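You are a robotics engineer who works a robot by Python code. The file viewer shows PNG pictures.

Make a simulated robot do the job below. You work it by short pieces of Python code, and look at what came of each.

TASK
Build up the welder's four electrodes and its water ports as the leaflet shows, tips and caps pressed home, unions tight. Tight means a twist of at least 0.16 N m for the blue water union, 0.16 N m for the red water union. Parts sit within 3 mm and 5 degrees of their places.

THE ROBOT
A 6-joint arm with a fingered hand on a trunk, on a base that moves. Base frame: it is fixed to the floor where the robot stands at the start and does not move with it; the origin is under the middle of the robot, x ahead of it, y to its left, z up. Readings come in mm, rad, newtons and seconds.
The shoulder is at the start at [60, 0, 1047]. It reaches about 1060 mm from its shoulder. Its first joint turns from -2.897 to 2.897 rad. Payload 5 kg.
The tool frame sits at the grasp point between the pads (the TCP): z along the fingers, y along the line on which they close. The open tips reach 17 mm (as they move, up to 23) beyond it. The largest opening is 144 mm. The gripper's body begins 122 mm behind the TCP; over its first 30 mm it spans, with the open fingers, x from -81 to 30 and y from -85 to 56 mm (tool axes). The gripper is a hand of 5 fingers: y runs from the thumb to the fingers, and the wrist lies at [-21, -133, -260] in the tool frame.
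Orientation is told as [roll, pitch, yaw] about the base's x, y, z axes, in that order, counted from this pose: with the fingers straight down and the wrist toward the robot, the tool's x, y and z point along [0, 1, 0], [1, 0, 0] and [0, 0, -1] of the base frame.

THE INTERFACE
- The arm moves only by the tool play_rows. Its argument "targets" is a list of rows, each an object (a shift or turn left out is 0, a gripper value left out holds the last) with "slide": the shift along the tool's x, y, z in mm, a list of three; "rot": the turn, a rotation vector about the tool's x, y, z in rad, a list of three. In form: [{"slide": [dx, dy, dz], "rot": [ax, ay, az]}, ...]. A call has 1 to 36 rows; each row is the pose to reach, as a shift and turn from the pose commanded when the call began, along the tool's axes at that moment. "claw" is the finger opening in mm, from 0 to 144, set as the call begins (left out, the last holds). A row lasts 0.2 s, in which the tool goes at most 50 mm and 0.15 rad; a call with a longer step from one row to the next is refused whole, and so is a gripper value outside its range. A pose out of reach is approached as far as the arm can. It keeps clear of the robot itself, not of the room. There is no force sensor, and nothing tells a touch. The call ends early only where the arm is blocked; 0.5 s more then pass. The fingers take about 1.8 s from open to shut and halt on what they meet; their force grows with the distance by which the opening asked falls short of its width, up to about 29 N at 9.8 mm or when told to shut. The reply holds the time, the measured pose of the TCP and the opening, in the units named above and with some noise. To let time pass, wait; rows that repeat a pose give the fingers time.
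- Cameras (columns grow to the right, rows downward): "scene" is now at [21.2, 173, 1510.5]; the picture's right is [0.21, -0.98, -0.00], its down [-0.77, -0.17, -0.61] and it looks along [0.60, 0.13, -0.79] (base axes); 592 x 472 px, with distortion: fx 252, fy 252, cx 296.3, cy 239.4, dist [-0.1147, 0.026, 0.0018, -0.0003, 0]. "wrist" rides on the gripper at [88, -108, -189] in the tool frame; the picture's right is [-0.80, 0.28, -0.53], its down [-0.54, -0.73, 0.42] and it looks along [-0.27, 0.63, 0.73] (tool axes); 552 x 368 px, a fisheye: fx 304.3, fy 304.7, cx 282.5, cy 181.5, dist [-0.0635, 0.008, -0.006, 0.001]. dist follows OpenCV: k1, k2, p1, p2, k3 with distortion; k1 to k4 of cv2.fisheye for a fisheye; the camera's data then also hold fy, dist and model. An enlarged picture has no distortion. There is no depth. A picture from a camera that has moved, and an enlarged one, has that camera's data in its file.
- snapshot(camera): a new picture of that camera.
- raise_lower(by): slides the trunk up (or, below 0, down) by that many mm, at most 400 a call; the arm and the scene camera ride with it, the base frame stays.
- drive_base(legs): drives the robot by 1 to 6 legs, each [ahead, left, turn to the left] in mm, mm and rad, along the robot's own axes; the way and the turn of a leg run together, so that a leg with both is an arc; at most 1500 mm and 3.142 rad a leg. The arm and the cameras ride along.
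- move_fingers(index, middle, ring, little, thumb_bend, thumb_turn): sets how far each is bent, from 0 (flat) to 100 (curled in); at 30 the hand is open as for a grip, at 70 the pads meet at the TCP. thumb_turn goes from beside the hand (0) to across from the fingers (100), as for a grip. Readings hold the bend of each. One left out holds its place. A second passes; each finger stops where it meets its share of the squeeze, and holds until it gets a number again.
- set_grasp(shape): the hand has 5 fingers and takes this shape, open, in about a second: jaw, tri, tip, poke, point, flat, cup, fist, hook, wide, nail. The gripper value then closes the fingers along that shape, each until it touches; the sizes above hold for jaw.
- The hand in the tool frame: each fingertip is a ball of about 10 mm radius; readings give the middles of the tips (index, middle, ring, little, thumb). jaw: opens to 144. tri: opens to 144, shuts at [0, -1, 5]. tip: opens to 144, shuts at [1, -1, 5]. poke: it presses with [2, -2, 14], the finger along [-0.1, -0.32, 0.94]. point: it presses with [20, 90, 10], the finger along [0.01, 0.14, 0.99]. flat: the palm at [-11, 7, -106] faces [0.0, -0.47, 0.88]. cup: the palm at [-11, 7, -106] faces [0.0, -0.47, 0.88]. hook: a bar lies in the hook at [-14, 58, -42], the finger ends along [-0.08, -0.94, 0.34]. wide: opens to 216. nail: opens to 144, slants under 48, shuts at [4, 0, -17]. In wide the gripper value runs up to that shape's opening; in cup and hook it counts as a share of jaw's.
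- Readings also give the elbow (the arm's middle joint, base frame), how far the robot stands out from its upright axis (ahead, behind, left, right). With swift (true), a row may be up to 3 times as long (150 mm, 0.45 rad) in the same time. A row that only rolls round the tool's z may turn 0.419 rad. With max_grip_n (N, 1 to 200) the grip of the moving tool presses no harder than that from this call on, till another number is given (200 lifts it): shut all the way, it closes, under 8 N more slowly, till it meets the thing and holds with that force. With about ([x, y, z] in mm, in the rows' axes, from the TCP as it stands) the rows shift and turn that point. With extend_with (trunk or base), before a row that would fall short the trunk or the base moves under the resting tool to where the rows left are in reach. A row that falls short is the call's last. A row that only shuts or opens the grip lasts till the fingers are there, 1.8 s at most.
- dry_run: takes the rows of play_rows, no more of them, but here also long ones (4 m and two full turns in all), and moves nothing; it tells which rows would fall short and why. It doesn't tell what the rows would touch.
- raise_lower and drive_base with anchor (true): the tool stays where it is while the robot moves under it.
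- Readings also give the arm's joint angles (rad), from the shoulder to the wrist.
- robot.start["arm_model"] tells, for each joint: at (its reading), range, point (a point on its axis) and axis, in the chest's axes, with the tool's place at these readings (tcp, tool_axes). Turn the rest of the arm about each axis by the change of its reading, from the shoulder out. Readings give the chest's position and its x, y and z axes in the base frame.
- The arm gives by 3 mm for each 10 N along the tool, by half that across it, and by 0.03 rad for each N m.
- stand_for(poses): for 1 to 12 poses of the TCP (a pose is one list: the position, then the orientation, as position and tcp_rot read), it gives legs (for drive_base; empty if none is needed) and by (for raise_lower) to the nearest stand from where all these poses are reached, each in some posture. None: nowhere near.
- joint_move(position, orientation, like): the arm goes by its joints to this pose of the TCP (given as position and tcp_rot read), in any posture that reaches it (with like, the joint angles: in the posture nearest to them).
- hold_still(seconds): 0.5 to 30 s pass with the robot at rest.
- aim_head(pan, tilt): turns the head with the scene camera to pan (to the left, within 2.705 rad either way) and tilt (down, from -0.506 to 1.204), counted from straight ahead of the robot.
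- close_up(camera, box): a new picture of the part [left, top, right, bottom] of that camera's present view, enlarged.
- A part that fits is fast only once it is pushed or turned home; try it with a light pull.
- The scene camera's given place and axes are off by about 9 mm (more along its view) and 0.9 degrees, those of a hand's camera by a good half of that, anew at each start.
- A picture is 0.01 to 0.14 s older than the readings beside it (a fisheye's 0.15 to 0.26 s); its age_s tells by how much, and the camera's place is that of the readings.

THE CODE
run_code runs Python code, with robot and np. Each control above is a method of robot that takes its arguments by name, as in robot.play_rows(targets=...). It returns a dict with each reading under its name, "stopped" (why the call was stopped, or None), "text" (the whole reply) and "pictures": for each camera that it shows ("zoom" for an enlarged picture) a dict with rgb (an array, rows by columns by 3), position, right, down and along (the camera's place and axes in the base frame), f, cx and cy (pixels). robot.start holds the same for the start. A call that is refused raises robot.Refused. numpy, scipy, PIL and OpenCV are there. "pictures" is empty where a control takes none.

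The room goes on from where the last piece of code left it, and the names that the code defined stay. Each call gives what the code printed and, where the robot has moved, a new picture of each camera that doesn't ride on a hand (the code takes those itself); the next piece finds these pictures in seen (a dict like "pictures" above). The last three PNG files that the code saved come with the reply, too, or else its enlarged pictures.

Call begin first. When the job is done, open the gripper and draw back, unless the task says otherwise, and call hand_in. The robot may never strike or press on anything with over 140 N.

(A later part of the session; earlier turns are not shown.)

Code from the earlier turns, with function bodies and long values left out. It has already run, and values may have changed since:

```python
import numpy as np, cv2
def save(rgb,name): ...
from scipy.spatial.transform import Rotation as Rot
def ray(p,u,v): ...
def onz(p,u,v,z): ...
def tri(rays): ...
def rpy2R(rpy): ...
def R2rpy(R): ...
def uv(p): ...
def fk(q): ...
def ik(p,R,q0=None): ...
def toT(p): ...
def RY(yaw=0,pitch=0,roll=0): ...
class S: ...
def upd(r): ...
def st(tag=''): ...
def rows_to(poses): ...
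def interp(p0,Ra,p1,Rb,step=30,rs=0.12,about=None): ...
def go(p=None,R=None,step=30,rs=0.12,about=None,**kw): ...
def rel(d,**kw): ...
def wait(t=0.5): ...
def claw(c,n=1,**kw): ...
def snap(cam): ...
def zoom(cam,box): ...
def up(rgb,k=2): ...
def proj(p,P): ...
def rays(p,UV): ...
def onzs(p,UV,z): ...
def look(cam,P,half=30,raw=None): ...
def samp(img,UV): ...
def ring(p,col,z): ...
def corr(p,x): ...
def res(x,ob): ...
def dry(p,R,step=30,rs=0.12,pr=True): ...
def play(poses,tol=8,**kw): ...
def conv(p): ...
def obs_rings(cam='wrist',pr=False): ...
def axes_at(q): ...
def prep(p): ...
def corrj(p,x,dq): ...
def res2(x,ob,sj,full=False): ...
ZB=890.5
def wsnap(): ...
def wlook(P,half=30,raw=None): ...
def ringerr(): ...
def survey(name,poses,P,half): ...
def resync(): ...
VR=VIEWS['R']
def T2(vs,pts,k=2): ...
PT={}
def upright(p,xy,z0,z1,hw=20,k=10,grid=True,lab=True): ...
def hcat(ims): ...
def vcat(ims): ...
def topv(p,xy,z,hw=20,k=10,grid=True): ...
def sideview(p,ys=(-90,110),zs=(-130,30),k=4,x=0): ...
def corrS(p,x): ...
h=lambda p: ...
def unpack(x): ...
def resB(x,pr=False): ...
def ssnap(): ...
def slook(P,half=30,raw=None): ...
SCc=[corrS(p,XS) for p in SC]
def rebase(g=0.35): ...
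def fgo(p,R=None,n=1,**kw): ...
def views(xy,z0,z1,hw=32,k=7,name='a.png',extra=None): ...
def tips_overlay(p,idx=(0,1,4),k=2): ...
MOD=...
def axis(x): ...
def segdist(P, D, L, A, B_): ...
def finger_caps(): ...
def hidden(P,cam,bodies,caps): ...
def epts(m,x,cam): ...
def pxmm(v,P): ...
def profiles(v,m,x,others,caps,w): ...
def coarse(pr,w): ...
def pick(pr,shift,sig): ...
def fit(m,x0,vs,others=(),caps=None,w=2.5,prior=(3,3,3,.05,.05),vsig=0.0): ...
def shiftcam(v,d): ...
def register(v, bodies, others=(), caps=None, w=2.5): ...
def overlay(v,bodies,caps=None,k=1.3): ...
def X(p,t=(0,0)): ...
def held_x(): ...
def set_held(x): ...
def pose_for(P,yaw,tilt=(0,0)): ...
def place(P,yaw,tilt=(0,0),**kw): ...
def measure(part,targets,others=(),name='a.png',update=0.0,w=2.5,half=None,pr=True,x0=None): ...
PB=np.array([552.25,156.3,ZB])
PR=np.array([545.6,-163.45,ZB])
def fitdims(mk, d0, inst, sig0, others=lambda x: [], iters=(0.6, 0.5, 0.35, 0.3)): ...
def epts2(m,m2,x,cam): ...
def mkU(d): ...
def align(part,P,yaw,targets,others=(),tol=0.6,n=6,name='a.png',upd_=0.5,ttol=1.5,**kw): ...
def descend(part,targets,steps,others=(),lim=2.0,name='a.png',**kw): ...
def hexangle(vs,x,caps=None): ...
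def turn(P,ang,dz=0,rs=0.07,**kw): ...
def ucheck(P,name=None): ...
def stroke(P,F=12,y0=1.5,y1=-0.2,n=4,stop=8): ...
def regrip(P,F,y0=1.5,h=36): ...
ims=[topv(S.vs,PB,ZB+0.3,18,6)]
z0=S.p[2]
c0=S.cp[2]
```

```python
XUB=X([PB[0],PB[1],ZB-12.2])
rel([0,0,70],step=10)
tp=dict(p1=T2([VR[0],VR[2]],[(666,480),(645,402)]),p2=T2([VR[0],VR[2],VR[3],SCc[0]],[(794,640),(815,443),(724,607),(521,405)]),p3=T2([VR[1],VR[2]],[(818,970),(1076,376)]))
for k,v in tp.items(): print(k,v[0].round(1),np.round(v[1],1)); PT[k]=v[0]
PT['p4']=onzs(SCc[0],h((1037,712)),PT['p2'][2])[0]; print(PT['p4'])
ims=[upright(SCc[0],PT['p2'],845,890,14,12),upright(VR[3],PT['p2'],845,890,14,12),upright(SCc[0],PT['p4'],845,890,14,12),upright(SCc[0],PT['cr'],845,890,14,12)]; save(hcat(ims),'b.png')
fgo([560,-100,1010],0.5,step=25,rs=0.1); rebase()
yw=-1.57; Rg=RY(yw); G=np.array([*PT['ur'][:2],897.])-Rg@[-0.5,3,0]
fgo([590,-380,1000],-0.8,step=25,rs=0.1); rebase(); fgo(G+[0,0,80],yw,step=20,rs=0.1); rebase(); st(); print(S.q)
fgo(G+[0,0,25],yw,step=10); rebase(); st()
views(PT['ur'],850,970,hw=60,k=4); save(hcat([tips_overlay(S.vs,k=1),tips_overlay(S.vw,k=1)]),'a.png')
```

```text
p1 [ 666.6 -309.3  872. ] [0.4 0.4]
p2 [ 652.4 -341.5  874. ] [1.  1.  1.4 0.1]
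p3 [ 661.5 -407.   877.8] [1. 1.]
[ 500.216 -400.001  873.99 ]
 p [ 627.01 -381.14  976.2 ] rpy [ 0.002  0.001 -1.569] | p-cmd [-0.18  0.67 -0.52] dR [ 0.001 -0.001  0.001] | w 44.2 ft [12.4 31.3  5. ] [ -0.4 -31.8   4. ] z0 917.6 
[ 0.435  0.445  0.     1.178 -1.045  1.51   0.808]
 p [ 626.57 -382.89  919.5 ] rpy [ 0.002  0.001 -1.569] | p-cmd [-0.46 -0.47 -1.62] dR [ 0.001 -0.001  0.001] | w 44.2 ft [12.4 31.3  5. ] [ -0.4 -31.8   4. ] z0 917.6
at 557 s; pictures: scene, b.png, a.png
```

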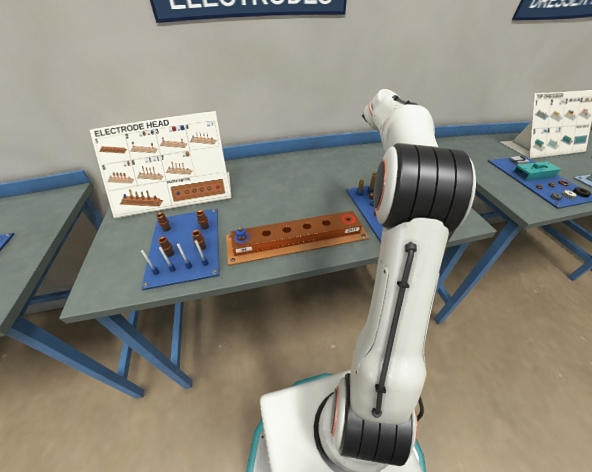

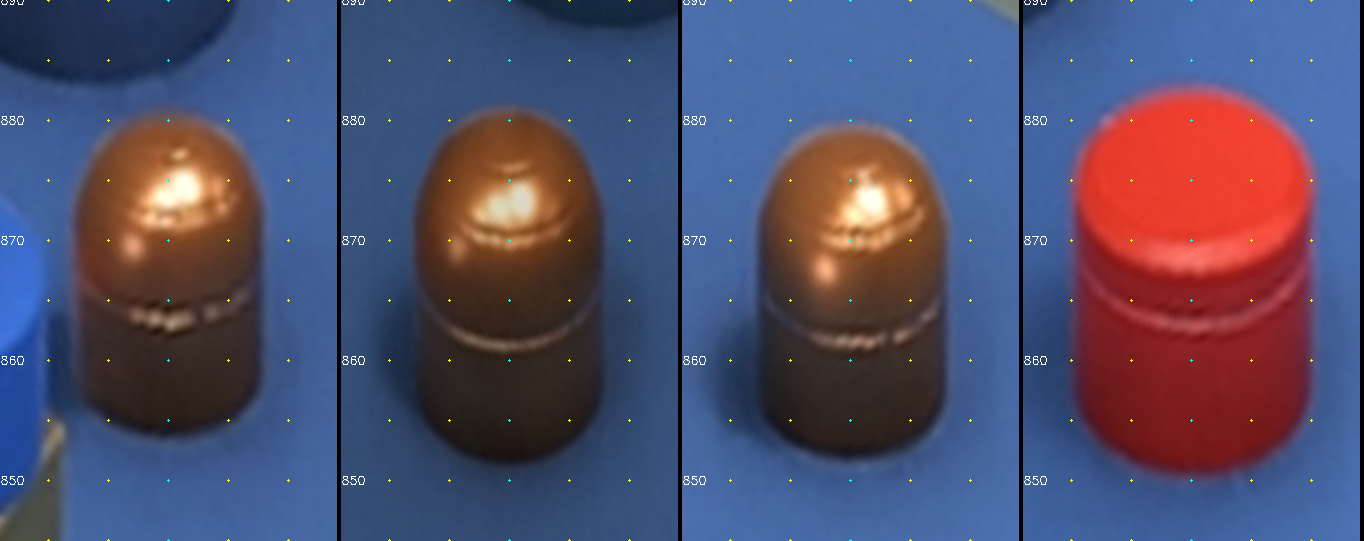

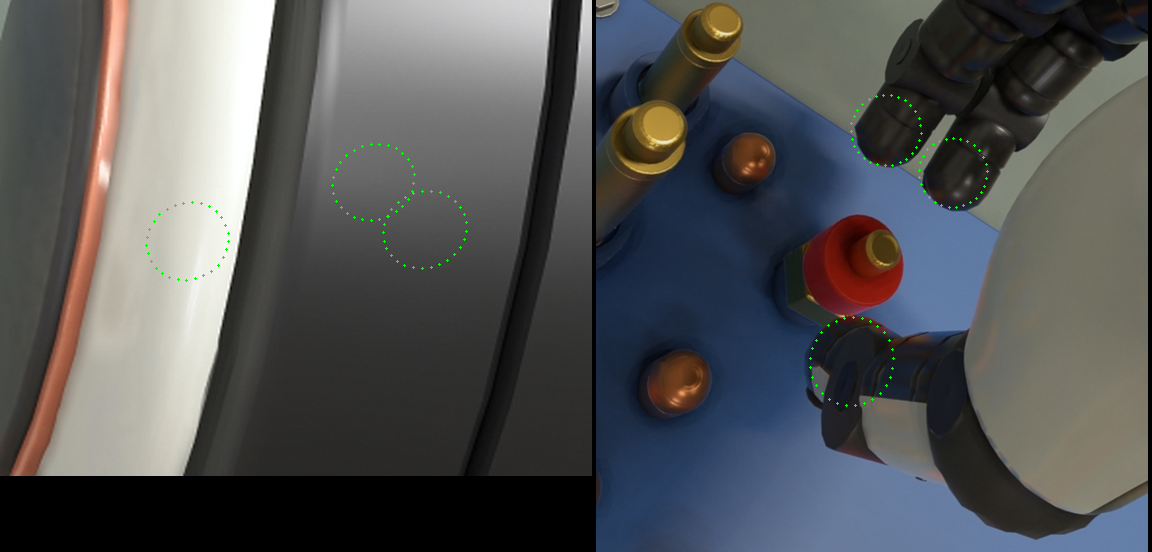

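```python
def wfind(part,x0,others=(),half=30):
    v=wlook(x0[:3]+[0,0,MOD[part]['H']/2],half); x=fit(MOD[part],x0,[v],others,prior=(3,3,0.05,.002,.002)); S.vw=v
    print('wrist finds',part,x[:3].round(1),'d',(x-x0)[:2].round(1),S.fq); return x
xu=wfind('union',X([*PT['ur'][:2],859.9]))
G=np.array([*(xu[:2]*0.5+PT['ur'][:2]*0.5),896.5])-Rg@[-0.5,3,0]
fgo(G,yw,step=5,n=2); st(); xu=wfind('union',xu)
claw(0,max_grip_n=12); wait(1.0); st(); print(S.ft[[0,1,4]])
xu=wfind('union',xu); set_held(xu); print(S.hp)
rel([0,0,20],step=3); rel([0,0,70],step=10); wait(); st()
v=wlook(held_x()[:3]+[0,0,25],35); x=fit(MOD['union'],held_x(),[v]); print(x-held_x(),S.fq); save(overlay(v,[(MOD['union'],x)]),'a.png')
```

```text
wrist finds union [ 625.1 -384.5  859.9] d [-1.6  0.7] [(167, 167)]
 p [ 625.79 -383.38  897.1 ] rpy [ 0.002  0.001 -1.569] | p-cmd [-0.67 -1.55  0.6 ] dR [ 0.001 -0.002  0.001] | w 44.2 ft [12.4 31.3  5. ] [ -0.4 -31.8   4. ] z0 917.6 
wrist finds union [ 625.8 -383.6  859.9] d [0.6 0.9] [(176, 176)]
 p [ 626.2  -381.41  897.4 ] rpy [ 0.002  0.001 -1.569] | p-cmd [-0.27  0.42  0.9 ] dR [ 0.001 -0.002  0.001] | w 20.5 ft [12.2 19.5  5.1] [ -0.1 -19.8   3.7] z0 917.6 
[[ 12.2  19.5   5.1]
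 [-12.5  19.    5.8]
 [ -0.1 -19.8   3.7]]
wrist finds union [ 625.6 -382.9  859.9] d [-0.1  0.7] [(126, 126)]
[-0.634  1.53  37.491]
 p [ 626.63 -380.71  985.4 ] rpy [ 0.001  0.003 -1.568] | p-cmd [ 0.16  1.13 -1.1 ] dR [ 0.003 -0.001  0.002] | w 18.1 ft [12.7 18.3  5.1] [ -0.1 -19.8   3.7] z0 917.6 
[ 0.796  0.959 -0.785 -0.033 -0.007] [(109, 109)]
at 566 s; pictures: scene, a.png
```

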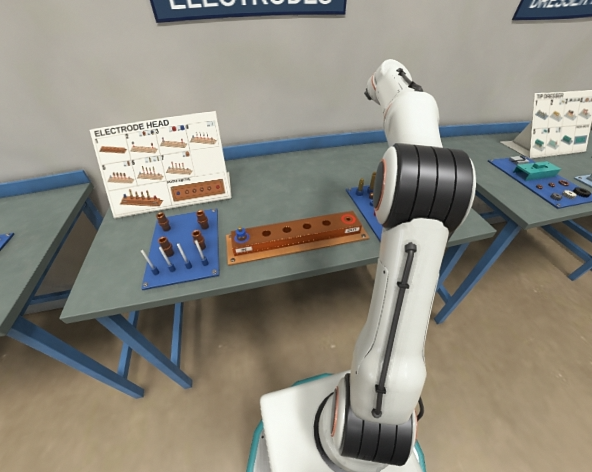

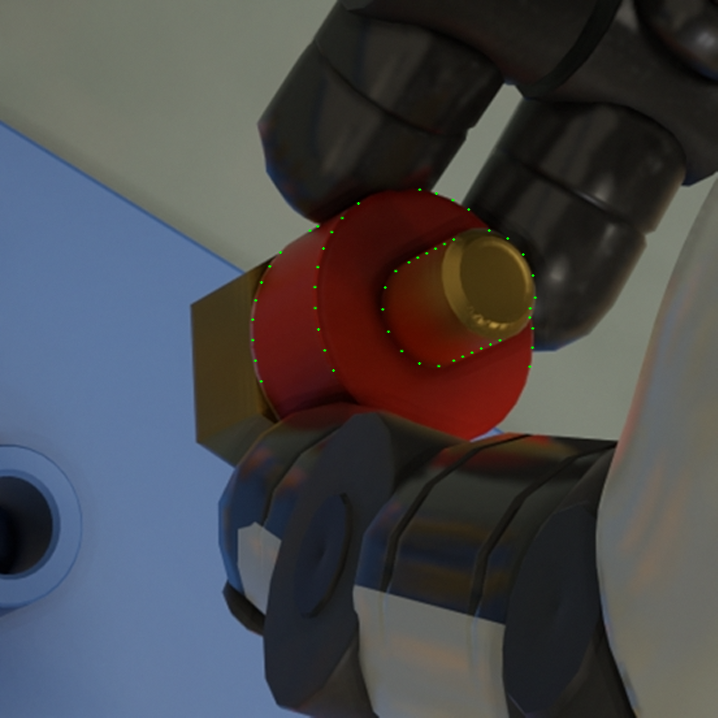

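```python
place([570,-300,960],-0.3,step=20,rs=0.1); rebase(); place(PR+[0,0,50],1.2,step=20,rs=0.1); rebase()
place(PR+[0,0,15],1.3,step=8); rebase(); TR=[('port',X(PR))]
x=measure('union',TR,update=1,name=None); print(S.hp,S.ha)
x=align('union',PR+[0,0,3],1.3,TR)
```

```text
part [ 544.33 -164.68  905.8 ] tilt deg [-0.5  2.4] | vs held [-0.9 -0.9  0.1] | off [-1.27 -1.23 15.3 ] [(115, 116), (118, 118)] [(array([-0.11, -0.14]), 225), (array([ 0.76, -1.17]), 130)]
[-0.056  0.425 37.402] [ 0.022  0.034 -0.999]
part [ 546.1  -163.6   893.02] tilt deg [ 0.2 -0.5] | vs held [-0.   0.5  0.3] | off [ 0.5  -0.15  2.52] [(115, 115), (120, 120)] [(array([-0.1 , -0.15]), 166), (array([-0.78, -0.79]), 98)]
 p [ 546.41 -165.82  930.1 ] rpy [ 0.021 -0.032  1.299] | p-cmd [ 0.52 -0.52 -0.76] dR [-0.003 -0.001 -0.001] | w 18.5 ft [11.9 19.4  6.4] [ -0.1 -19.8   3.7] z0 917.6
at 578 s; pictures: scene, a.png
```

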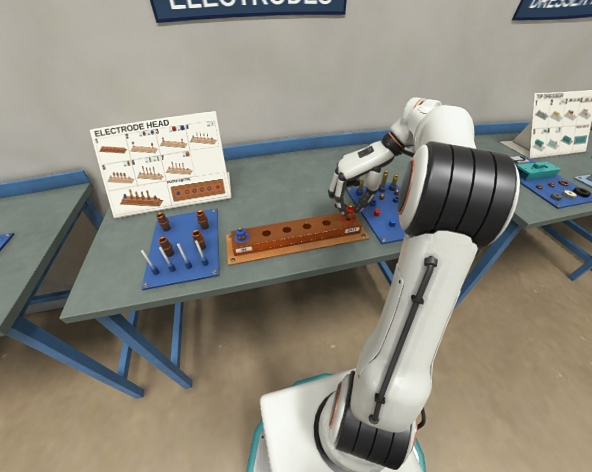

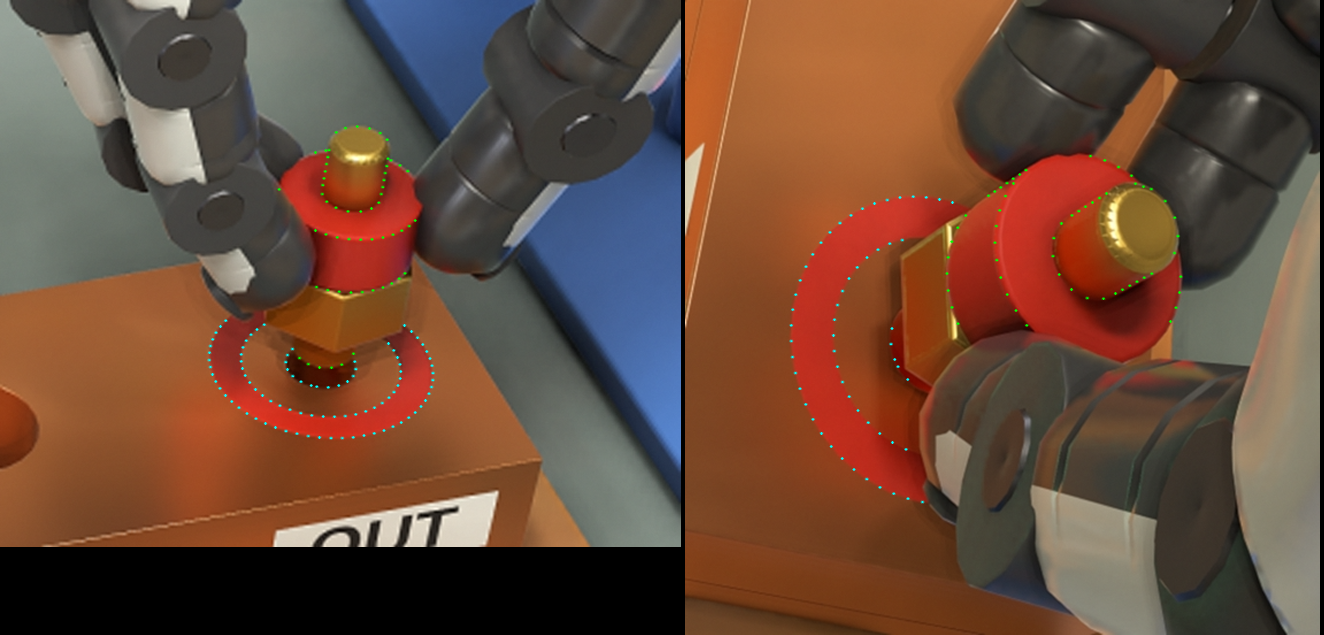

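```python
x=descend('union',TR,[3,2,2,2,2,1.5,1.5,1],lim=3.2)
```

```text
off [ 0.2 -0.5  0.2] tilt [ 0.5 -0.3] lag 0.6 arm [ 0.6 -0.7  0.3] in hand [ 0.4  0.7 37.6] 114 117
off [ 0.7  1.  -2.1] tilt [ 0.3 -1.3] lag 0.4 arm [ 0.5  0.1 -1. ] in hand [ 0.   1.4 36.6] 107 123
off [-0.   0.4 -4.5] tilt [ 1.  -0.7] lag -0.0 arm [ 0.1  1.4 -1. ] in hand [-0.2 -0.4 36.9] 111 118
off [ 0.1  0.7 -6.1] tilt [ 0.9 -1. ] lag 0.4 arm [ 0.4  0.7 -0.4] in hand [ 0.2  0.5 37.2] 98 105
off [-0.1  0.7 -8.5] tilt [ 0.3 -1. ] lag 0.0 arm [ 0.3 -0.5  0.4] in hand [ 0.7  1.4 38.4] 95 105
off [-0.1  0.5 -8.4] tilt [ 0.2 -0.7] lag 1.6 arm [ 0.4 -0.4  1.6] in hand [ 0.6  1.1 38. ] 96 106
off [-0.3  0.7 -8.5] tilt [ 0.3 -1. ] lag 3.0 arm [ 0.6 -0.6  3. ] in hand [ 1.3  1.5 37.9] 97 107
off [-0.7  0.7 -8.4] tilt [ 0.8 -0.9] lag 4.0 arm [ 0.4 -0.4  3.9] in hand [ 1.4  1.2 37.8] 98 106
at 587 s; pictures: scene, a.png
```

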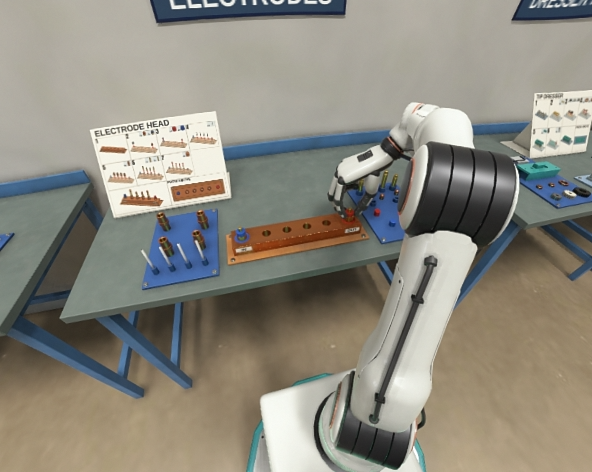

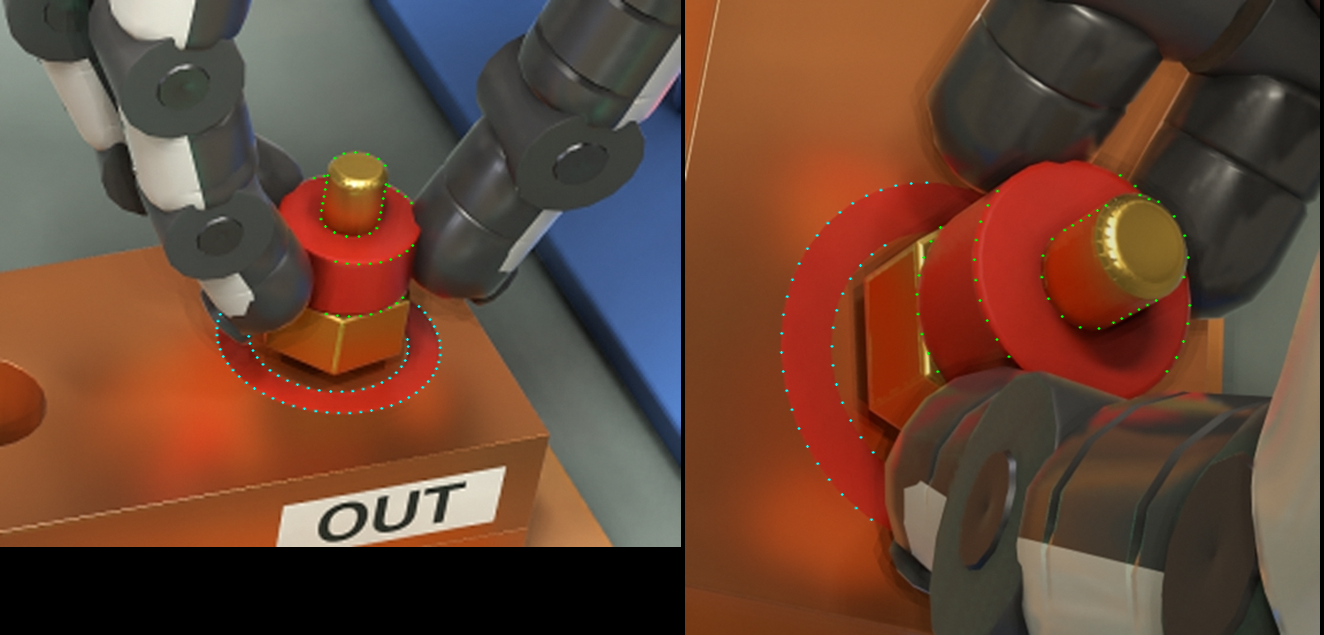

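```python
rel([0,0,1.5]); wait(); ucheck(PR)
turn(PR,-1.7,-0.4); wait(); st(); rel([0,0,2]); claw(42); wait(0.5)
def quickstroke(P,y0=1.3,y1=-0.5):
    regrip(P,12,y0); rel([0,0,-0.7]); turn(P,y1-y0,-0.35); wait(); tx=S.ft[4,0]; rel([0,0,1.0]); claw(42); wait(0.5); turn(P,y0-S.yaw,rs=0.12); wait(); return tx
turn(PR,1.3-S.yaw,rs=0.12); wait(); ucheck(PR)
for k in range(9):
    quickstroke(PR); x=ucheck(PR)
    if x[2]-ZB<-11.45: break
x=ucheck(PR,'a.png')
```

```text
yaw 74 hex 40 (1.4) off [-0.5  0.6 -8.5] tilt [ 0.6 -0.9] arm [ 0.6 -0.6  2.5] w 17.7 [12.0, -13.0, 0.0]
 p [ 543.53 -164.3   919.4 ] rpy [ 0.024 -0.042 -0.404] | p-cmd [-0.2  -0.8   2.44] dR [-0.002 -0.008 -0.004] | w 16.6 ft [13.  17.8  5.4] [  0.4 -20.3   4.4] z0 917.3 
yaw 74 hex 2 (1.4) off [-0.3 -0.1 -8.7] tilt [0.4 0.1] arm [ 2.8  0.3 -1.4] w 41.1 [13.0, -13.0, -0.0]
yaw 74 hex 3 (1.6) off [-0.4  0.8 -8.8] tilt [ 0.5 -1.1] arm [0.3 0.9 0.5] w 15.9 [13.0, -12.0, 1.0]
yaw 75 hex 20 (1.5) off [-0.6 -0.3 -9. ] tilt [0.6 0.2] arm [ 0.2 -0.5 -0.9] w 44.3 [12.0, -12.0, 0.0]
yaw 75 hex 21 (1.4) off [-0.1  0.3 -9.1] tilt [ 0.1 -0.6] arm [1.2 0.9 0.2] w 17.9 [14.0, -13.0, 0.0]
yaw 75 hex 43 (1.6) off [-0.4 -0.2 -9.4] tilt [0.4 0.2] arm [ 1.5  1.3 -0.4] w 42.0 [12.0, -12.0, 0.0]
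yaw 74 hex 43 (1.4) off [-0.1  0.8 -9.5] tilt [ 0.3 -1.2] arm [ 1.8  1.7 -0. ] w 18.8 [13.0, -13.0, 0.0]
yaw 74 hex 0 (1.4) off [-0.2 -0.  -9.7] tilt [ 0.3 -0.1] arm [ 1.7 -0.  -1.4] w 43.4 [12.0, -14.0, 0.0]
yaw 74 hex 2 (1.5) off [-0.1  0.7 -9.7] tilt [ 0. -1.] arm [ 1.1  1.2 -2.1] w 19.2 [12.0, -13.0, 0.0]
yaw 74 hex 20 (1.5) off [ -0.2   0.2 -10.1] tilt [ 0.3 -0.3] arm [ 1.6 -1.6 -0.7] w 41.6 [13.0, -12.0, -1.0]
yaw 74 hex 20 (1.4) off [ -0.3   0.5 -10.2] tilt [ 0.3 -0.8] arm [ 0.7  0.7 -0. ] w 17.2 [13.0, -13.0, -1.0]
yaw 74 hex 40 (1.4) off [ -0.2  -0.2 -10.4] tilt [0.2 0.2] arm [1.4 0.4 0.1] w 41.3 [13.0, -14.0, -1.0]
yaw 74 hex 41 (1.4) off [ -0.1   0.2 -10.4] tilt [ 0.  -0.4] arm [1.2 0.2 0.2] w 19.7 [12.0, -13.0, 0.0]
yaw 74 hex 1 (1.4) off [  0.    0.1 -10.7] tilt [-0.  -0.3] arm [ 1.1  0.7 -0.7] w 42.8 [13.0, -12.0, 0.0]
yaw 74 hex 3 (1.4) off [  0.   1. -11.] tilt [ 0.1 -1.5] arm [ 1.2  0.2 -0.7] w 18.4 [12.0, -12.0, 0.0]
yaw 74 hex 24 (1.4) off [ -0.2  -0.1 -11. ] tilt [0.2 0. ] arm [ 1.3  0.4 -0. ] w 42.6 [12.0, -12.0, 1.0]
yaw 74 hex 20 (1.2) off [ -0.2   0.8 -11.3] tilt [ 0.4 -1.2] arm [ 1.5  0.4 -1.5] w 18.3 [13.0, -13.0, -1.0]
yaw 74 hex 45 (1.5) off [ -0.3  -0.2 -11.4] tilt [0.3 0.1] arm [ 0.7 -0.8 -0.4] w 42.9 [12.0, -13.0, 0.0]
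yaw 74 hex 45 (1.4) off [ -0.1   0.6 -11.7] tilt [ 0.2 -0.9] arm [ 0.9  1.6 -0.3] w 18.5 [12.0, -13.0, 0.0]
yaw 74 hex 7 (1.3) off [ -0.1  -0.2 -11.8] tilt [0.1 0.1] arm [1.5 1.3 0.6] w 43.7 [12.0, -12.0, 0.0]
yaw 74 hex 7 (1.3) off [ -0.2  -0.2 -11.8] tilt [0.2 0.2] arm [1.5 1.3 0.6] w 43.7 [12.0, -12.0, 0.0]
at 759 s; pictures: scene, a.png
```

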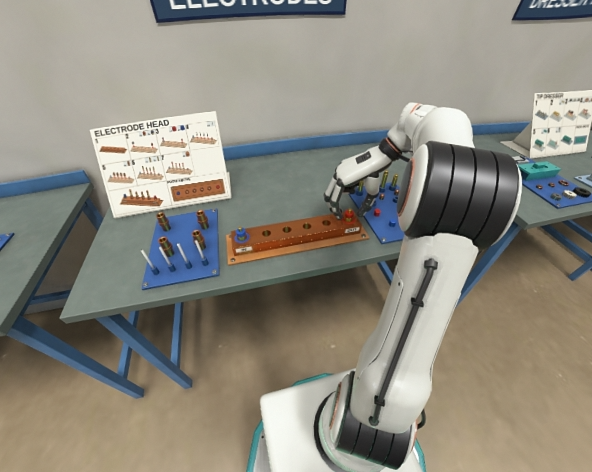

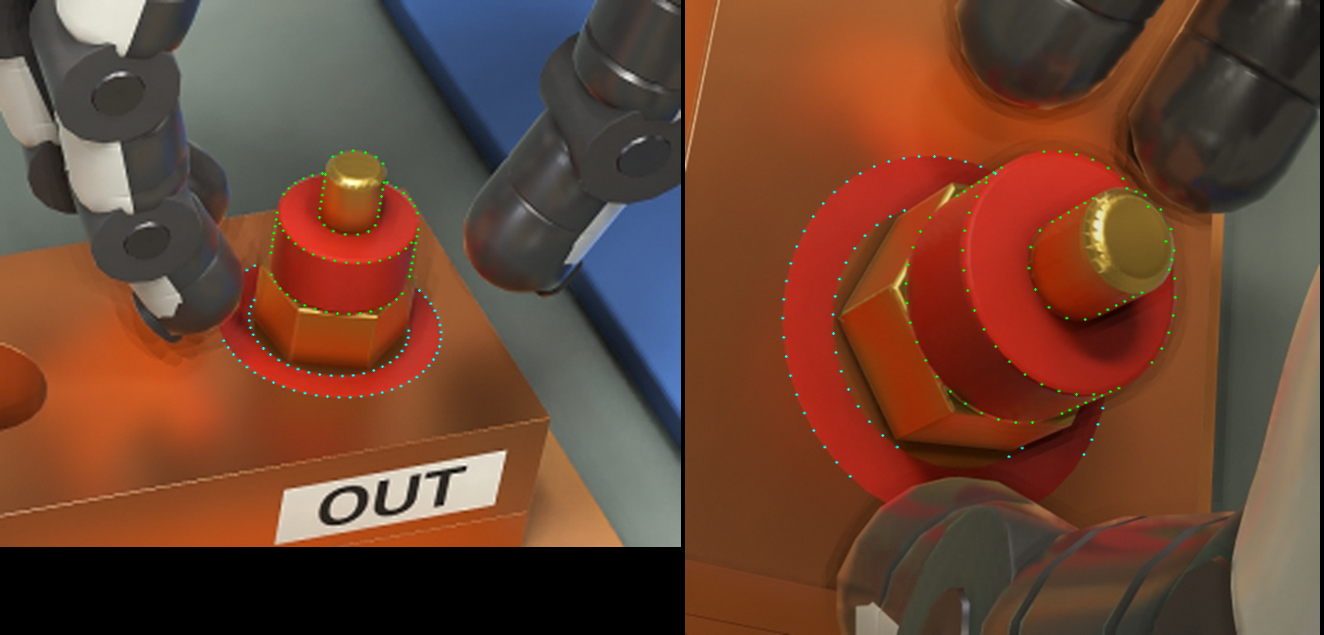

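```python
def finish(P,F,n,da,y0=1.3):
    print('grip',F); regrip(P,F,y0)
    for i in range(n):
        turn(P,-da,rs=0.04); wait(); ucheck(P); print('   dR',Rot.from_matrix(S.R@S.cR.T).as_rotvec().round(3))
        if abs(S.ft[4,0])>4: break
    rel([0,0,0.5]); claw(42); wait(0.5); turn(P,y0-S.yaw,rs=0.12); wait(); return ucheck(P,'a.png')
x=finish(PR,12,5,0.26)
x=finish(PR,20,4,0.13)
```

```text
grip 12
yaw 74 hex 8 (1.4) off [ -0.1   0.9 -12. ] tilt [ 0.  -1.2] arm [2.2 0.8 0.1] w 18.1 [12.0, -13.0, -2.0]
yaw 60 hex 55 (1.4) off [  0.4   0.9 -12. ] tilt [-0.6 -1.2] arm [ 3.3 -0.7  1. ] w 14.9 [12.0, -12.0, -2.0]
   dR [0.002 0.002 0.003]
yaw 45 hex 41 (1.5) off [  0.4   0.2 -12.1] tilt [-0.6 -0.2] arm [ 1.1 -0.5  0.8] w 15.8 [12.0, -13.0, -2.0]
   dR [ 0.001 -0.001  0.002]
yaw 30 hex 23 (1.4) off [  0.3  -0.1 -12. ] tilt [-0.7  0.2] arm [ 2.7 -1.7 -0. ] w 16.0 [13.0, -13.0, -1.0]
   dR [ 0.002 -0.001 -0.002]
yaw 15 hex 9 (1.5) off [  0.4  -0.2 -11.8] tilt [-0.9  0.5] arm [ 1.6 -2.   0.5] w 16.0 [13.0, -13.0, -1.0]
   dR [-0.006 -0.005 -0.001]
yaw 0 hex 59 (1.4) off [  0.4  -0.5 -11.8] tilt [-0.9  0.9] arm [ 1.5 -2.3  0.3] w 16.3 [12.0, -13.0, -2.0]
   dR [-0.005 -0.005  0.005]
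yaw 75 hex 59 (1.2) off [ -0.1  -0.1 -12. ] tilt [-0.1 -0.1] arm [1.4 1.6 0.4] w 41.8 [12.0, -12.0, -1.0]
grip 20
yaw 75 hex 0 (1.4) off [ -0.1   0.6 -12.2] tilt [-0.  -0.9] arm [2.1 0.4 0.8] w 16.8 [12.0, -13.0, 0.0]
yaw 67 hex 0 (1.5) off [ -0.1   0.9 -12.3] tilt [ 0.2 -1.3] arm [ 1.2  0.4 -0.7] w 17.2 [13.0, -12.0, -2.0]
   dR [0.004 0.003 0.007]
yaw 60 hex 55 (1.5) off [  0.5   0.9 -12.4] tilt [-0.6 -1.2] arm [ 1.3 -0.1 -0.7] w 17.1 [13.0, -12.0, -2.0]
   dR [-0.002  0.001  0.008]
yaw 53 hex 48 (1.5) off [  0.4   0.5 -12.3] tilt [-0.6 -0.7] arm [ 1.6 -0.2  0.2] w 17.1 [13.0, -13.0, -2.0]
   dR [ 0.003 -0.005  0.008]
yaw 45 hex 42 (1.5) off [  0.7   0.1 -12.4] tilt [-0.9 -0.1] arm [ 1.7 -0.3  0.3] w 16.5 [13.0, -13.0, -1.0]
   dR [ 0.006 -0.001  0.01 ]
yaw 74 hex 43 (1.4) off [ -0.5  -0.5 -12. ] tilt [0.4 0.5] arm [ 1.3 -0.3 -1.5] w 43.4 [12.0, -13.0, -1.0]
at 795 s; pictures: scene, a.png
```

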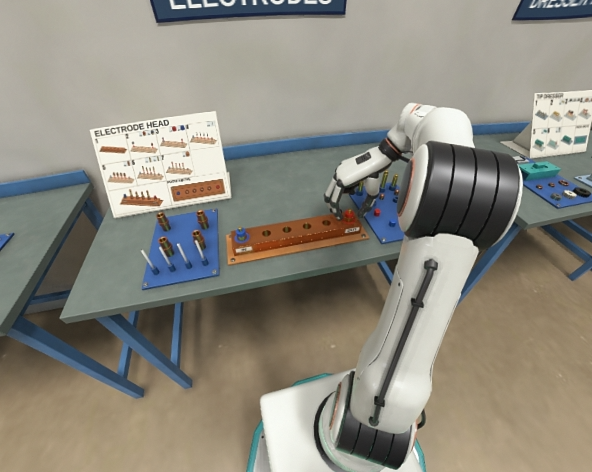

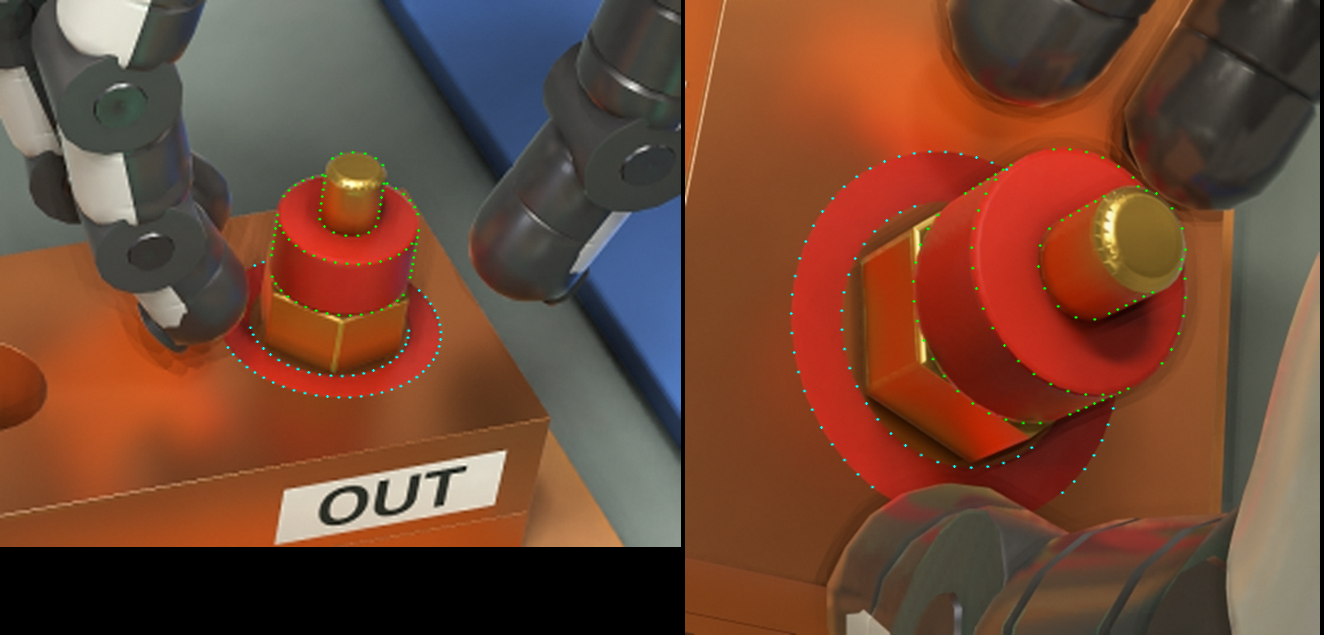

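```python
x=finish(PR,25,4,0.09)
XUR=X([PR[0],PR[1],ZB-12.2])
```

```text
grip 25
yaw 74 hex 42 (1.4) off [ -0.2   0.8 -12.3] tilt [ 0.4 -1. ] arm [ 0.8  1.  -0.7] w 17.5 [13.0, -14.0, 0.0]
yaw 70 hex 41 (1.4) off [ -0.1   0.9 -12.3] tilt [ 0.2 -1.3] arm [-0.3  1.6 -0.5] w 17.1 [13.0, -13.0, -1.0]
   dR [0.004 0.    0.006]
yaw 65 hex 41 (1.4) off [ -0.1   0.7 -12.4] tilt [ 0.2 -1. ] arm [ 0.1  1.6 -0.2] w 17.4 [13.0, -12.0, -2.0]
   dR [0.001 0.    0.006]
yaw 60 hex 42 (1.5) off [  0.    0.8 -12.3] tilt [-0.1 -1. ] arm [-0.5  0.1  0.3] w 17.3 [13.0, -12.0, 0.0]
   dR [ 0.002 -0.002  0.01 ]
yaw 54 hex 41 (1.5) off [  0.3   0.7 -12.3] tilt [-0.3 -0.9] arm [-1.9 -0.4  0.1] w 17.8 [13.0, -13.0, -1.0]
   dR [0.004 0.001 0.009]
yaw 75 hex 43 (1.4) off [ -0.5  -0.4 -12. ] tilt [0.5 0.4] arm [ 0.9 -0.5  1.1] w 42.9 [12.0, -12.0, 0.0]
at 810 s; pictures: scene, a.png
```

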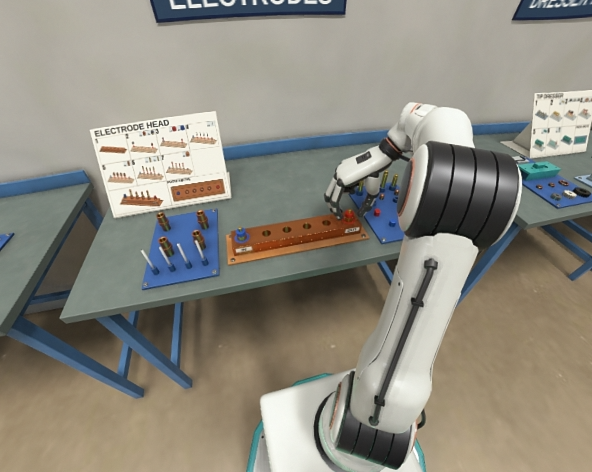

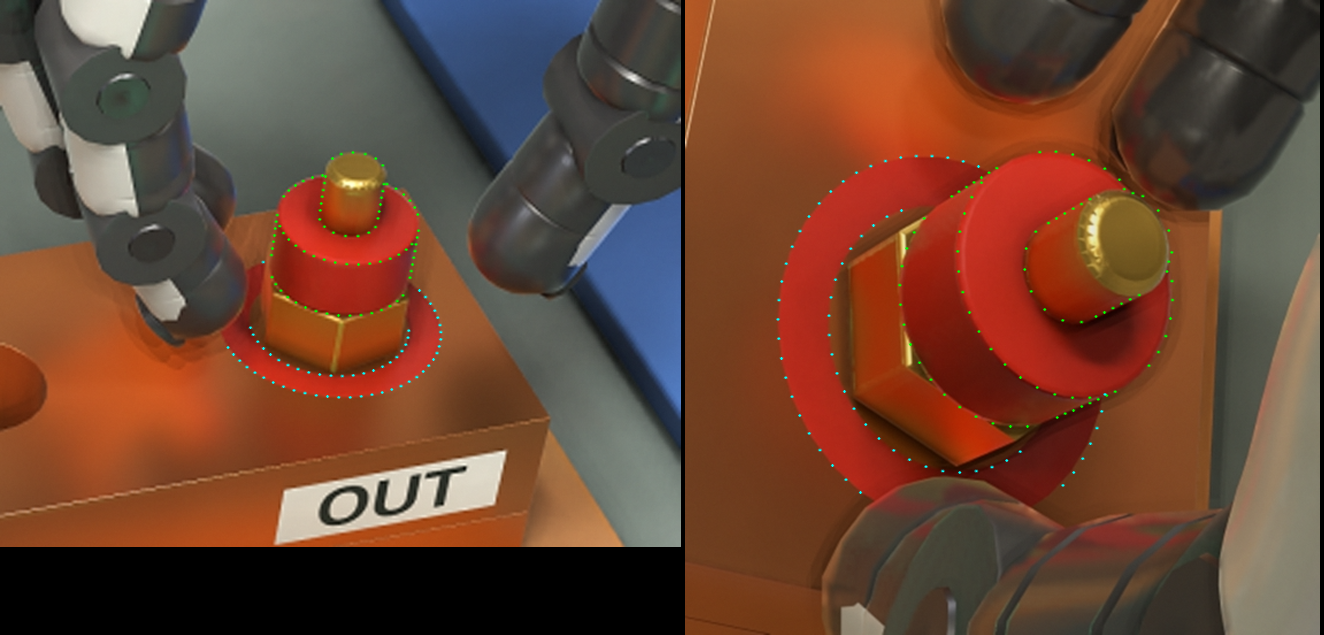

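```python
rel([0,0,70],step=10); ZT=857.0
def mkC(d):
    r,rb,zt,rt,zg=d
    return dict(cyl=[(r,0,17.6,1)],circ=[(rb,0.2,'front'),(rt,zt,'back'),(r,zg,'front')],H=19)
inst=[(v,X([*PT[n][:2],ZT])) for v,n in ((VR[0],'cr'),(VR[1],'cr'),(VR[2],'cr'),(VR[3],'cr'),(SCc[0],'cr'),(SCc[0],'cb'))]
d,vv=fitdims(mkC,np.array([10,9.8,18.3,9.5,12]),inst,np.ones(5)*0.7); print(d); MOD['cap']=mkC(d)
yw=0.9; Rg=RY(yw); G=np.array([*PT['cb'][:2],876.5])-Rg@[-0.5,3,0]
claw(36); fgo(G+[0,0,90],yw,step=20,rs=0.1); rebase(); fgo(G+[0,0,30],yw,step=10); rebase(); st()
xc=wfind('cap',X([*PT['cb'][:2],ZT])); vs=slook(xc[:3]+[0,0,20],45)
x2=fit(MOD['cap'],xc,[vs,S.vw]); print(x2[:3],np.degrees(x2[3:]),S.fq)
save(hcat([overlay(v,[(MOD['cap'],x2)],k=1.1) for v in (vs,S.vw)]),'a.png')
```

```text
[ 9.944  9.906 17.24   9.926 11.888]
 p [ 513.04 -308.24  908.3 ] rpy [-0.003 -0.001  0.902] | p-cmd [-1.41 -0.54  1.17] dR [-0.001 -0.002  0.001] | w 35.9 ft [11.5 27.8  4.9] [  0.1 -29.2   4.8] z0 916.9 
wrist finds cap [ 516.4 -306.3  857. ] d [-1.  -0.9] [(90, 90)]
[ 516.564 -305.856  857.153] [ 2.038 -1.624] [(103, 115), (90, 92)]
at 818 s; pictures: scene, a.png
```

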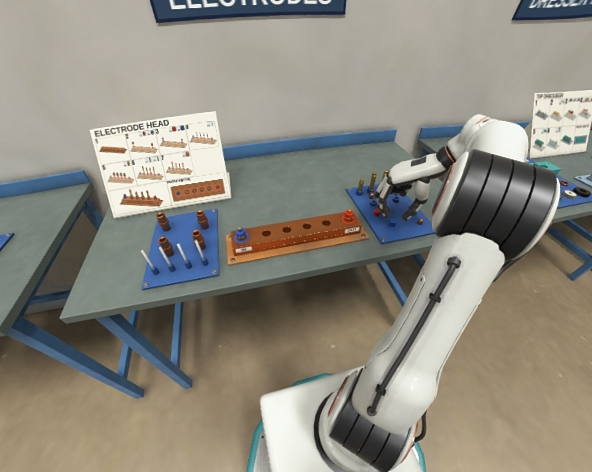

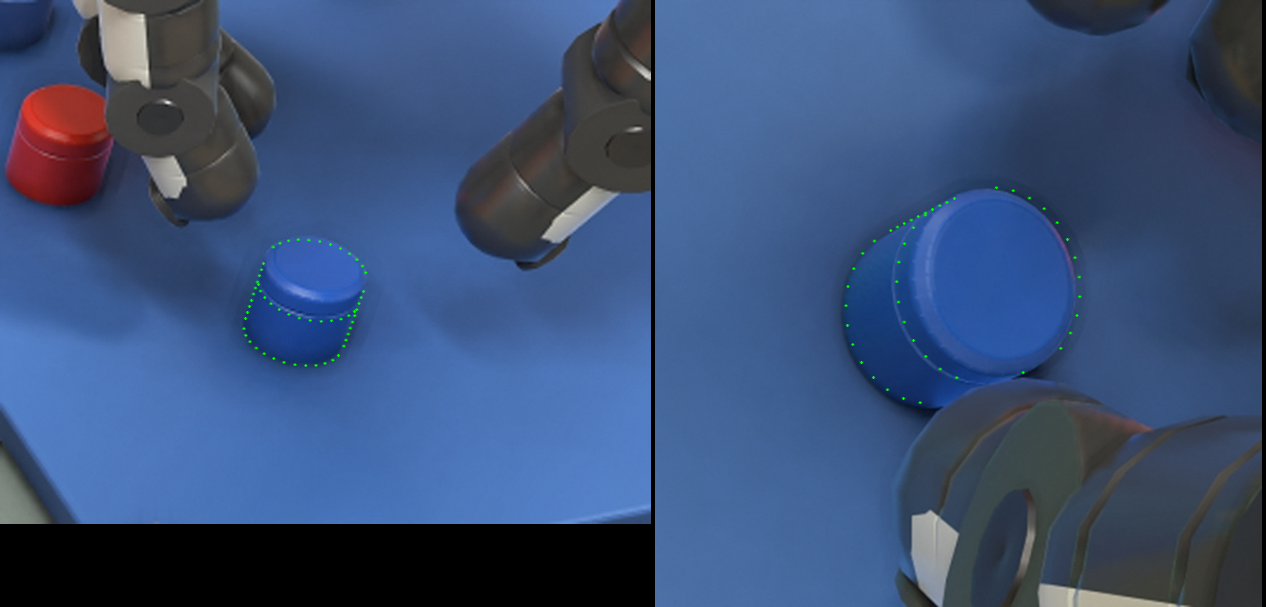

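```python
def pickup(part,xy,z0,zt,yw,F=10,hy=2.5,hx=-0.3,lift=60,name='a.png',others=()):
    Rg=RY(yw); G=np.array([xy[0],xy[1],zt])-Rg@[hx,hy,0]
    fgo(G+[0,0,8],yw,step=6); rebase(0.5); fgo(G,yw,step=3,n=2); st('at grip')
    claw(0,max_grip_n=F); wait(1.0); print('closed w',S.w,S.ft[[0,1,4]].tolist())
    S.hp=np.array([hx,hy,S.p[2]-z0]); S.ha=S.R.T@[0,0,1.]
    rel([0,0,min(lift,24)],step=3)
    if lift>24: rel([0,0,lift-24],step=8)
    wait(); print('lifted w',S.w,S.ft[[0,1,4]].tolist())
    x=measure(part,[],others,name=name,update=1,w=3.5); print(S.hp,S.ha); return x
x=pickup('cap',[516.7,-305.9],ZT,876.5,0.9,lift=50)
```

```text
at grip p [ 515.05 -307.82  875.9 ] rpy [0.005 0.001 0.899] | p-cmd [ 0.14 -0.15 -0.6 ] dR [ 0.002  0.004 -0.001] | w 35.9 ft [11.5 27.8  4.9] [  0.1 -29.2   4.8] z0 916.9 
closed w 10.3 [[12.2, 14.2, 4.5], [-12.8, 14.9, 5.8], [0.2, -17.9, 4.3]]
lifted w 10.0 [[12.7, 13.0, 5.5], [-13.6, 14.4, 6.0], [0.2, -17.9, 4.3]]
part [ 516.59 -305.96  908.9 ] tilt deg [ 0.2 -1.2] | vs held [-0.8 -1.1  1.3] | off  [(44, 44), (36, 36)] [None, None]
[-0.32   1.113 17.597] [-0.011 -0.014 -1.   ]
at 827 s; pictures: scene, a.png
```

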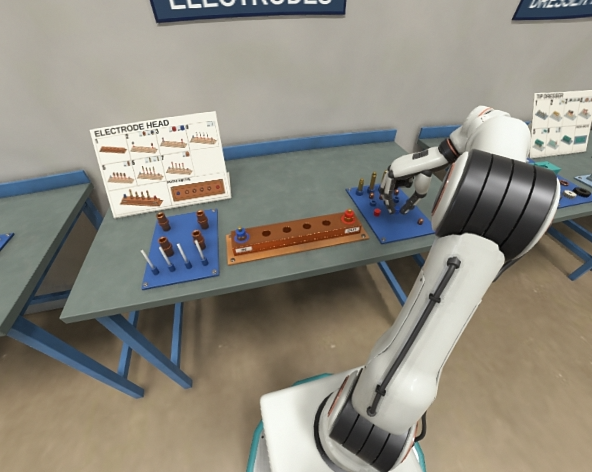

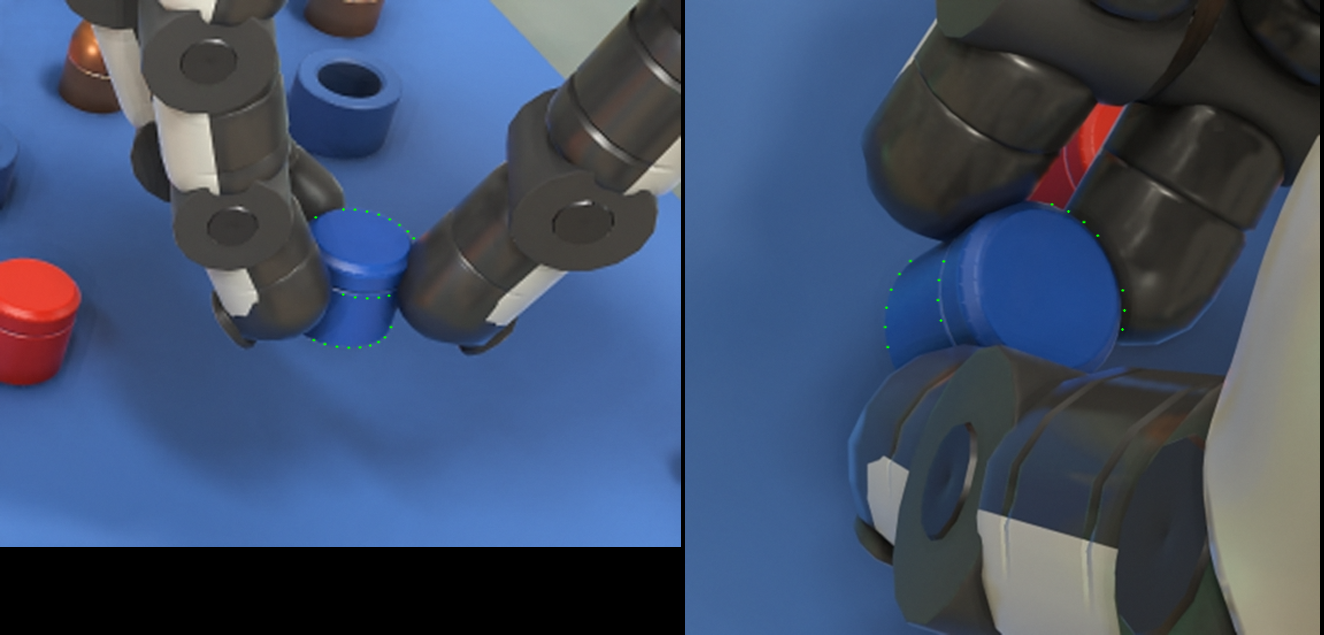

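```python
place([530,-290,975],0.9,step=15); place([552,100,975],1.3,step=25,rs=0.08); rebase()
ZN=XUB[2]+49.5; TB=[('union',XUB),('port',X(PB))]
place([PB[0],PB[1],ZN+12],1.4,step=10); rebase()
x=measure('cap',TB,update=0.7,name=None,half=42); print(S.hp,S.ha)
x=align('cap',[PB[0],PB[1],ZN+3],1.4,TB,half=42,ttol=2.5)
```

```text
part [555.06 157.81 939.57] tilt deg [-0.3 -0. ] | vs held [ 1.3  1.3 -0.6] | off [ 2.81  1.51 61.27] [(36, 36), (25, 25)] [(array([ 0.05, -0.19]), 264), (array([ 0.59, -1.83]), 245)]
[-1.031  2.17  18.036] [-0.011 -0.014 -1.   ]
part [554.25 157.43 931.65] tilt deg [-0.1 -0.2] | vs held [0.3 0.3 0.3] | off [ 2.    1.13 53.35] [(36, 36), (27, 27)] [(array([-0.01, -0.18]), 268), (array([-0.34, -0.52]), 212)]
part [552.64 156.99 930.77] tilt deg [ 0.3 -0.4] | vs held [ 0.6 -0.1 -0. ] | off [ 0.39  0.69 52.47] [(34, 34), (25, 25)] [(array([ 0.01, -0.2 ]), 274), (array([-0.34, -0.49]), 197)]
part [552.55 156.44 930.98] tilt deg [-0.   0.1] | vs held [ 0.3 -0.1  0. ] | off [ 0.3   0.14 52.68] [(34, 34), (25, 25)] [(array([ 0.01, -0.2 ]), 275), (array([-0.96, -0.37]), 198)]
 p [550.29 154.94 948.9 ] rpy [-0.013  0.024  1.401] | p-cmd [0.01 0.32 0.18] dR [-0.007 -0.001  0.001] | w 10.1 ft [12.8 13.   5.5] [ -0.1 -16.8   4.6] z0 916.9
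at 840 s; pictures: scene, a.png
```

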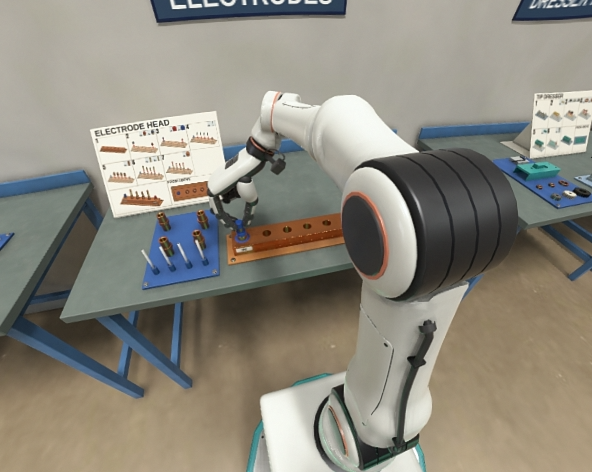

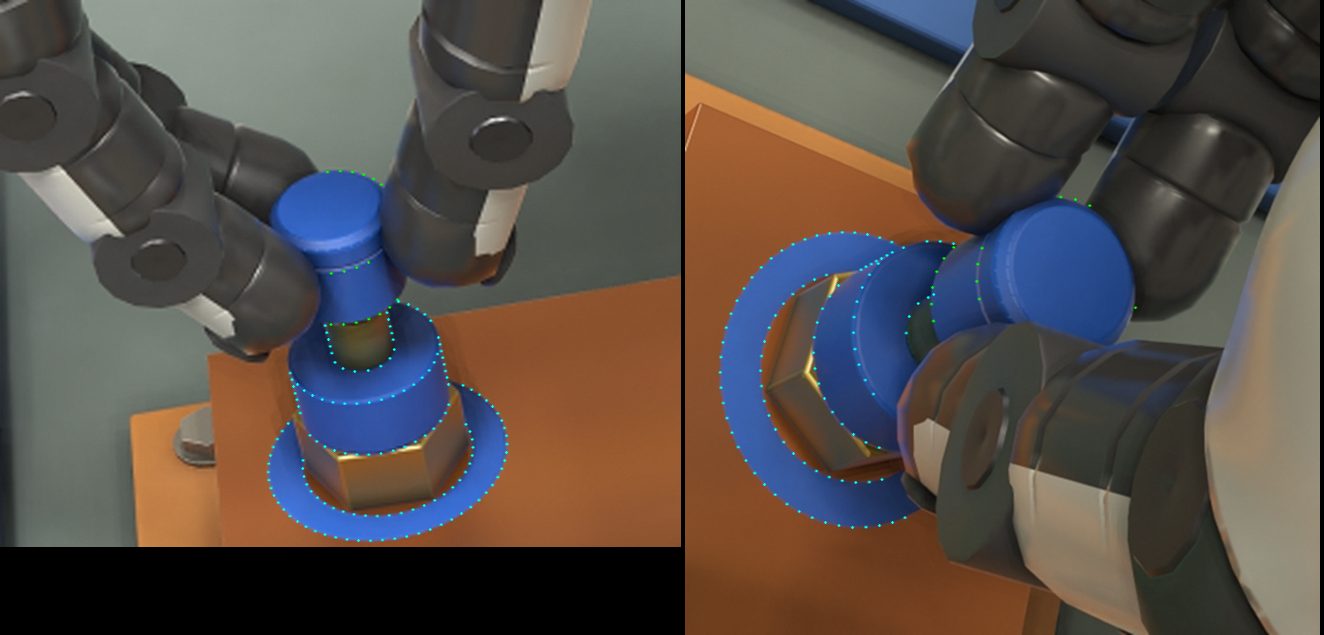

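```python
x=descend('cap',TB,[3,2,2,2,2,2,1.5,1.5,1.5],lim=3.0,half=42)
```

```text
off [-0.3 -0.4 49.8] tilt [ 0.1 -0.1] lag 0.1 arm [0.3 0.9 0.7] in hand [-1.1  1.1 18.3] 35 28
off [ 0.2 -0.5 47.5] tilt [ 0.7 -1. ] lag -0.1 arm [ 0.1  0.2 -0.3] in hand [-1.7  1.7 17.5] 40 28
off [-0.  -0.3 47.3] tilt [ 0.3 -1.7] lag 1.6 arm [-0.2  0.2  1.3] in hand [-1.7  2.  17.4] 40 29
off [-0.3 -0.1 44.8] tilt [ 1.5 -2.4] lag 1.1 arm [-0.4  0.9  0.2] in hand [-1.8  1.5 16.8] 38 31
off [-0.2  0.2 42.6] tilt [ 0.8 -2. ] lag 0.9 arm [-0.3 -0.4 -0.6] in hand [-1.5  3.  16.1] 38 27
off [ 0.1  0.3 40.1] tilt [-0.6 -2. ] lag 0.4 arm [-0.3 -0.3 -0.1] in hand [-1.7  3.1 17.2] 34 24
off [-0.2 -0.7 38.1] tilt [0.3 1.3] lag -0.0 arm [-0.5 -0.3 -0.7] in hand [-1.8  2.  17. ] 40 30
off [-0.5 -0.6 37.8] tilt [2.4 2.2] lag 1.1 arm [ 0.1 -0.1 -0. ] in hand [-1.   1.8 16.6] 39 30
off [-0.4 -0.6 37.6] tilt [2.5 2.5] lag 2.5 arm [-0.1  0.   1.2] in hand [-1.3  1.6 16.4] 39 30
at 851 s; pictures: scene, a.png
```

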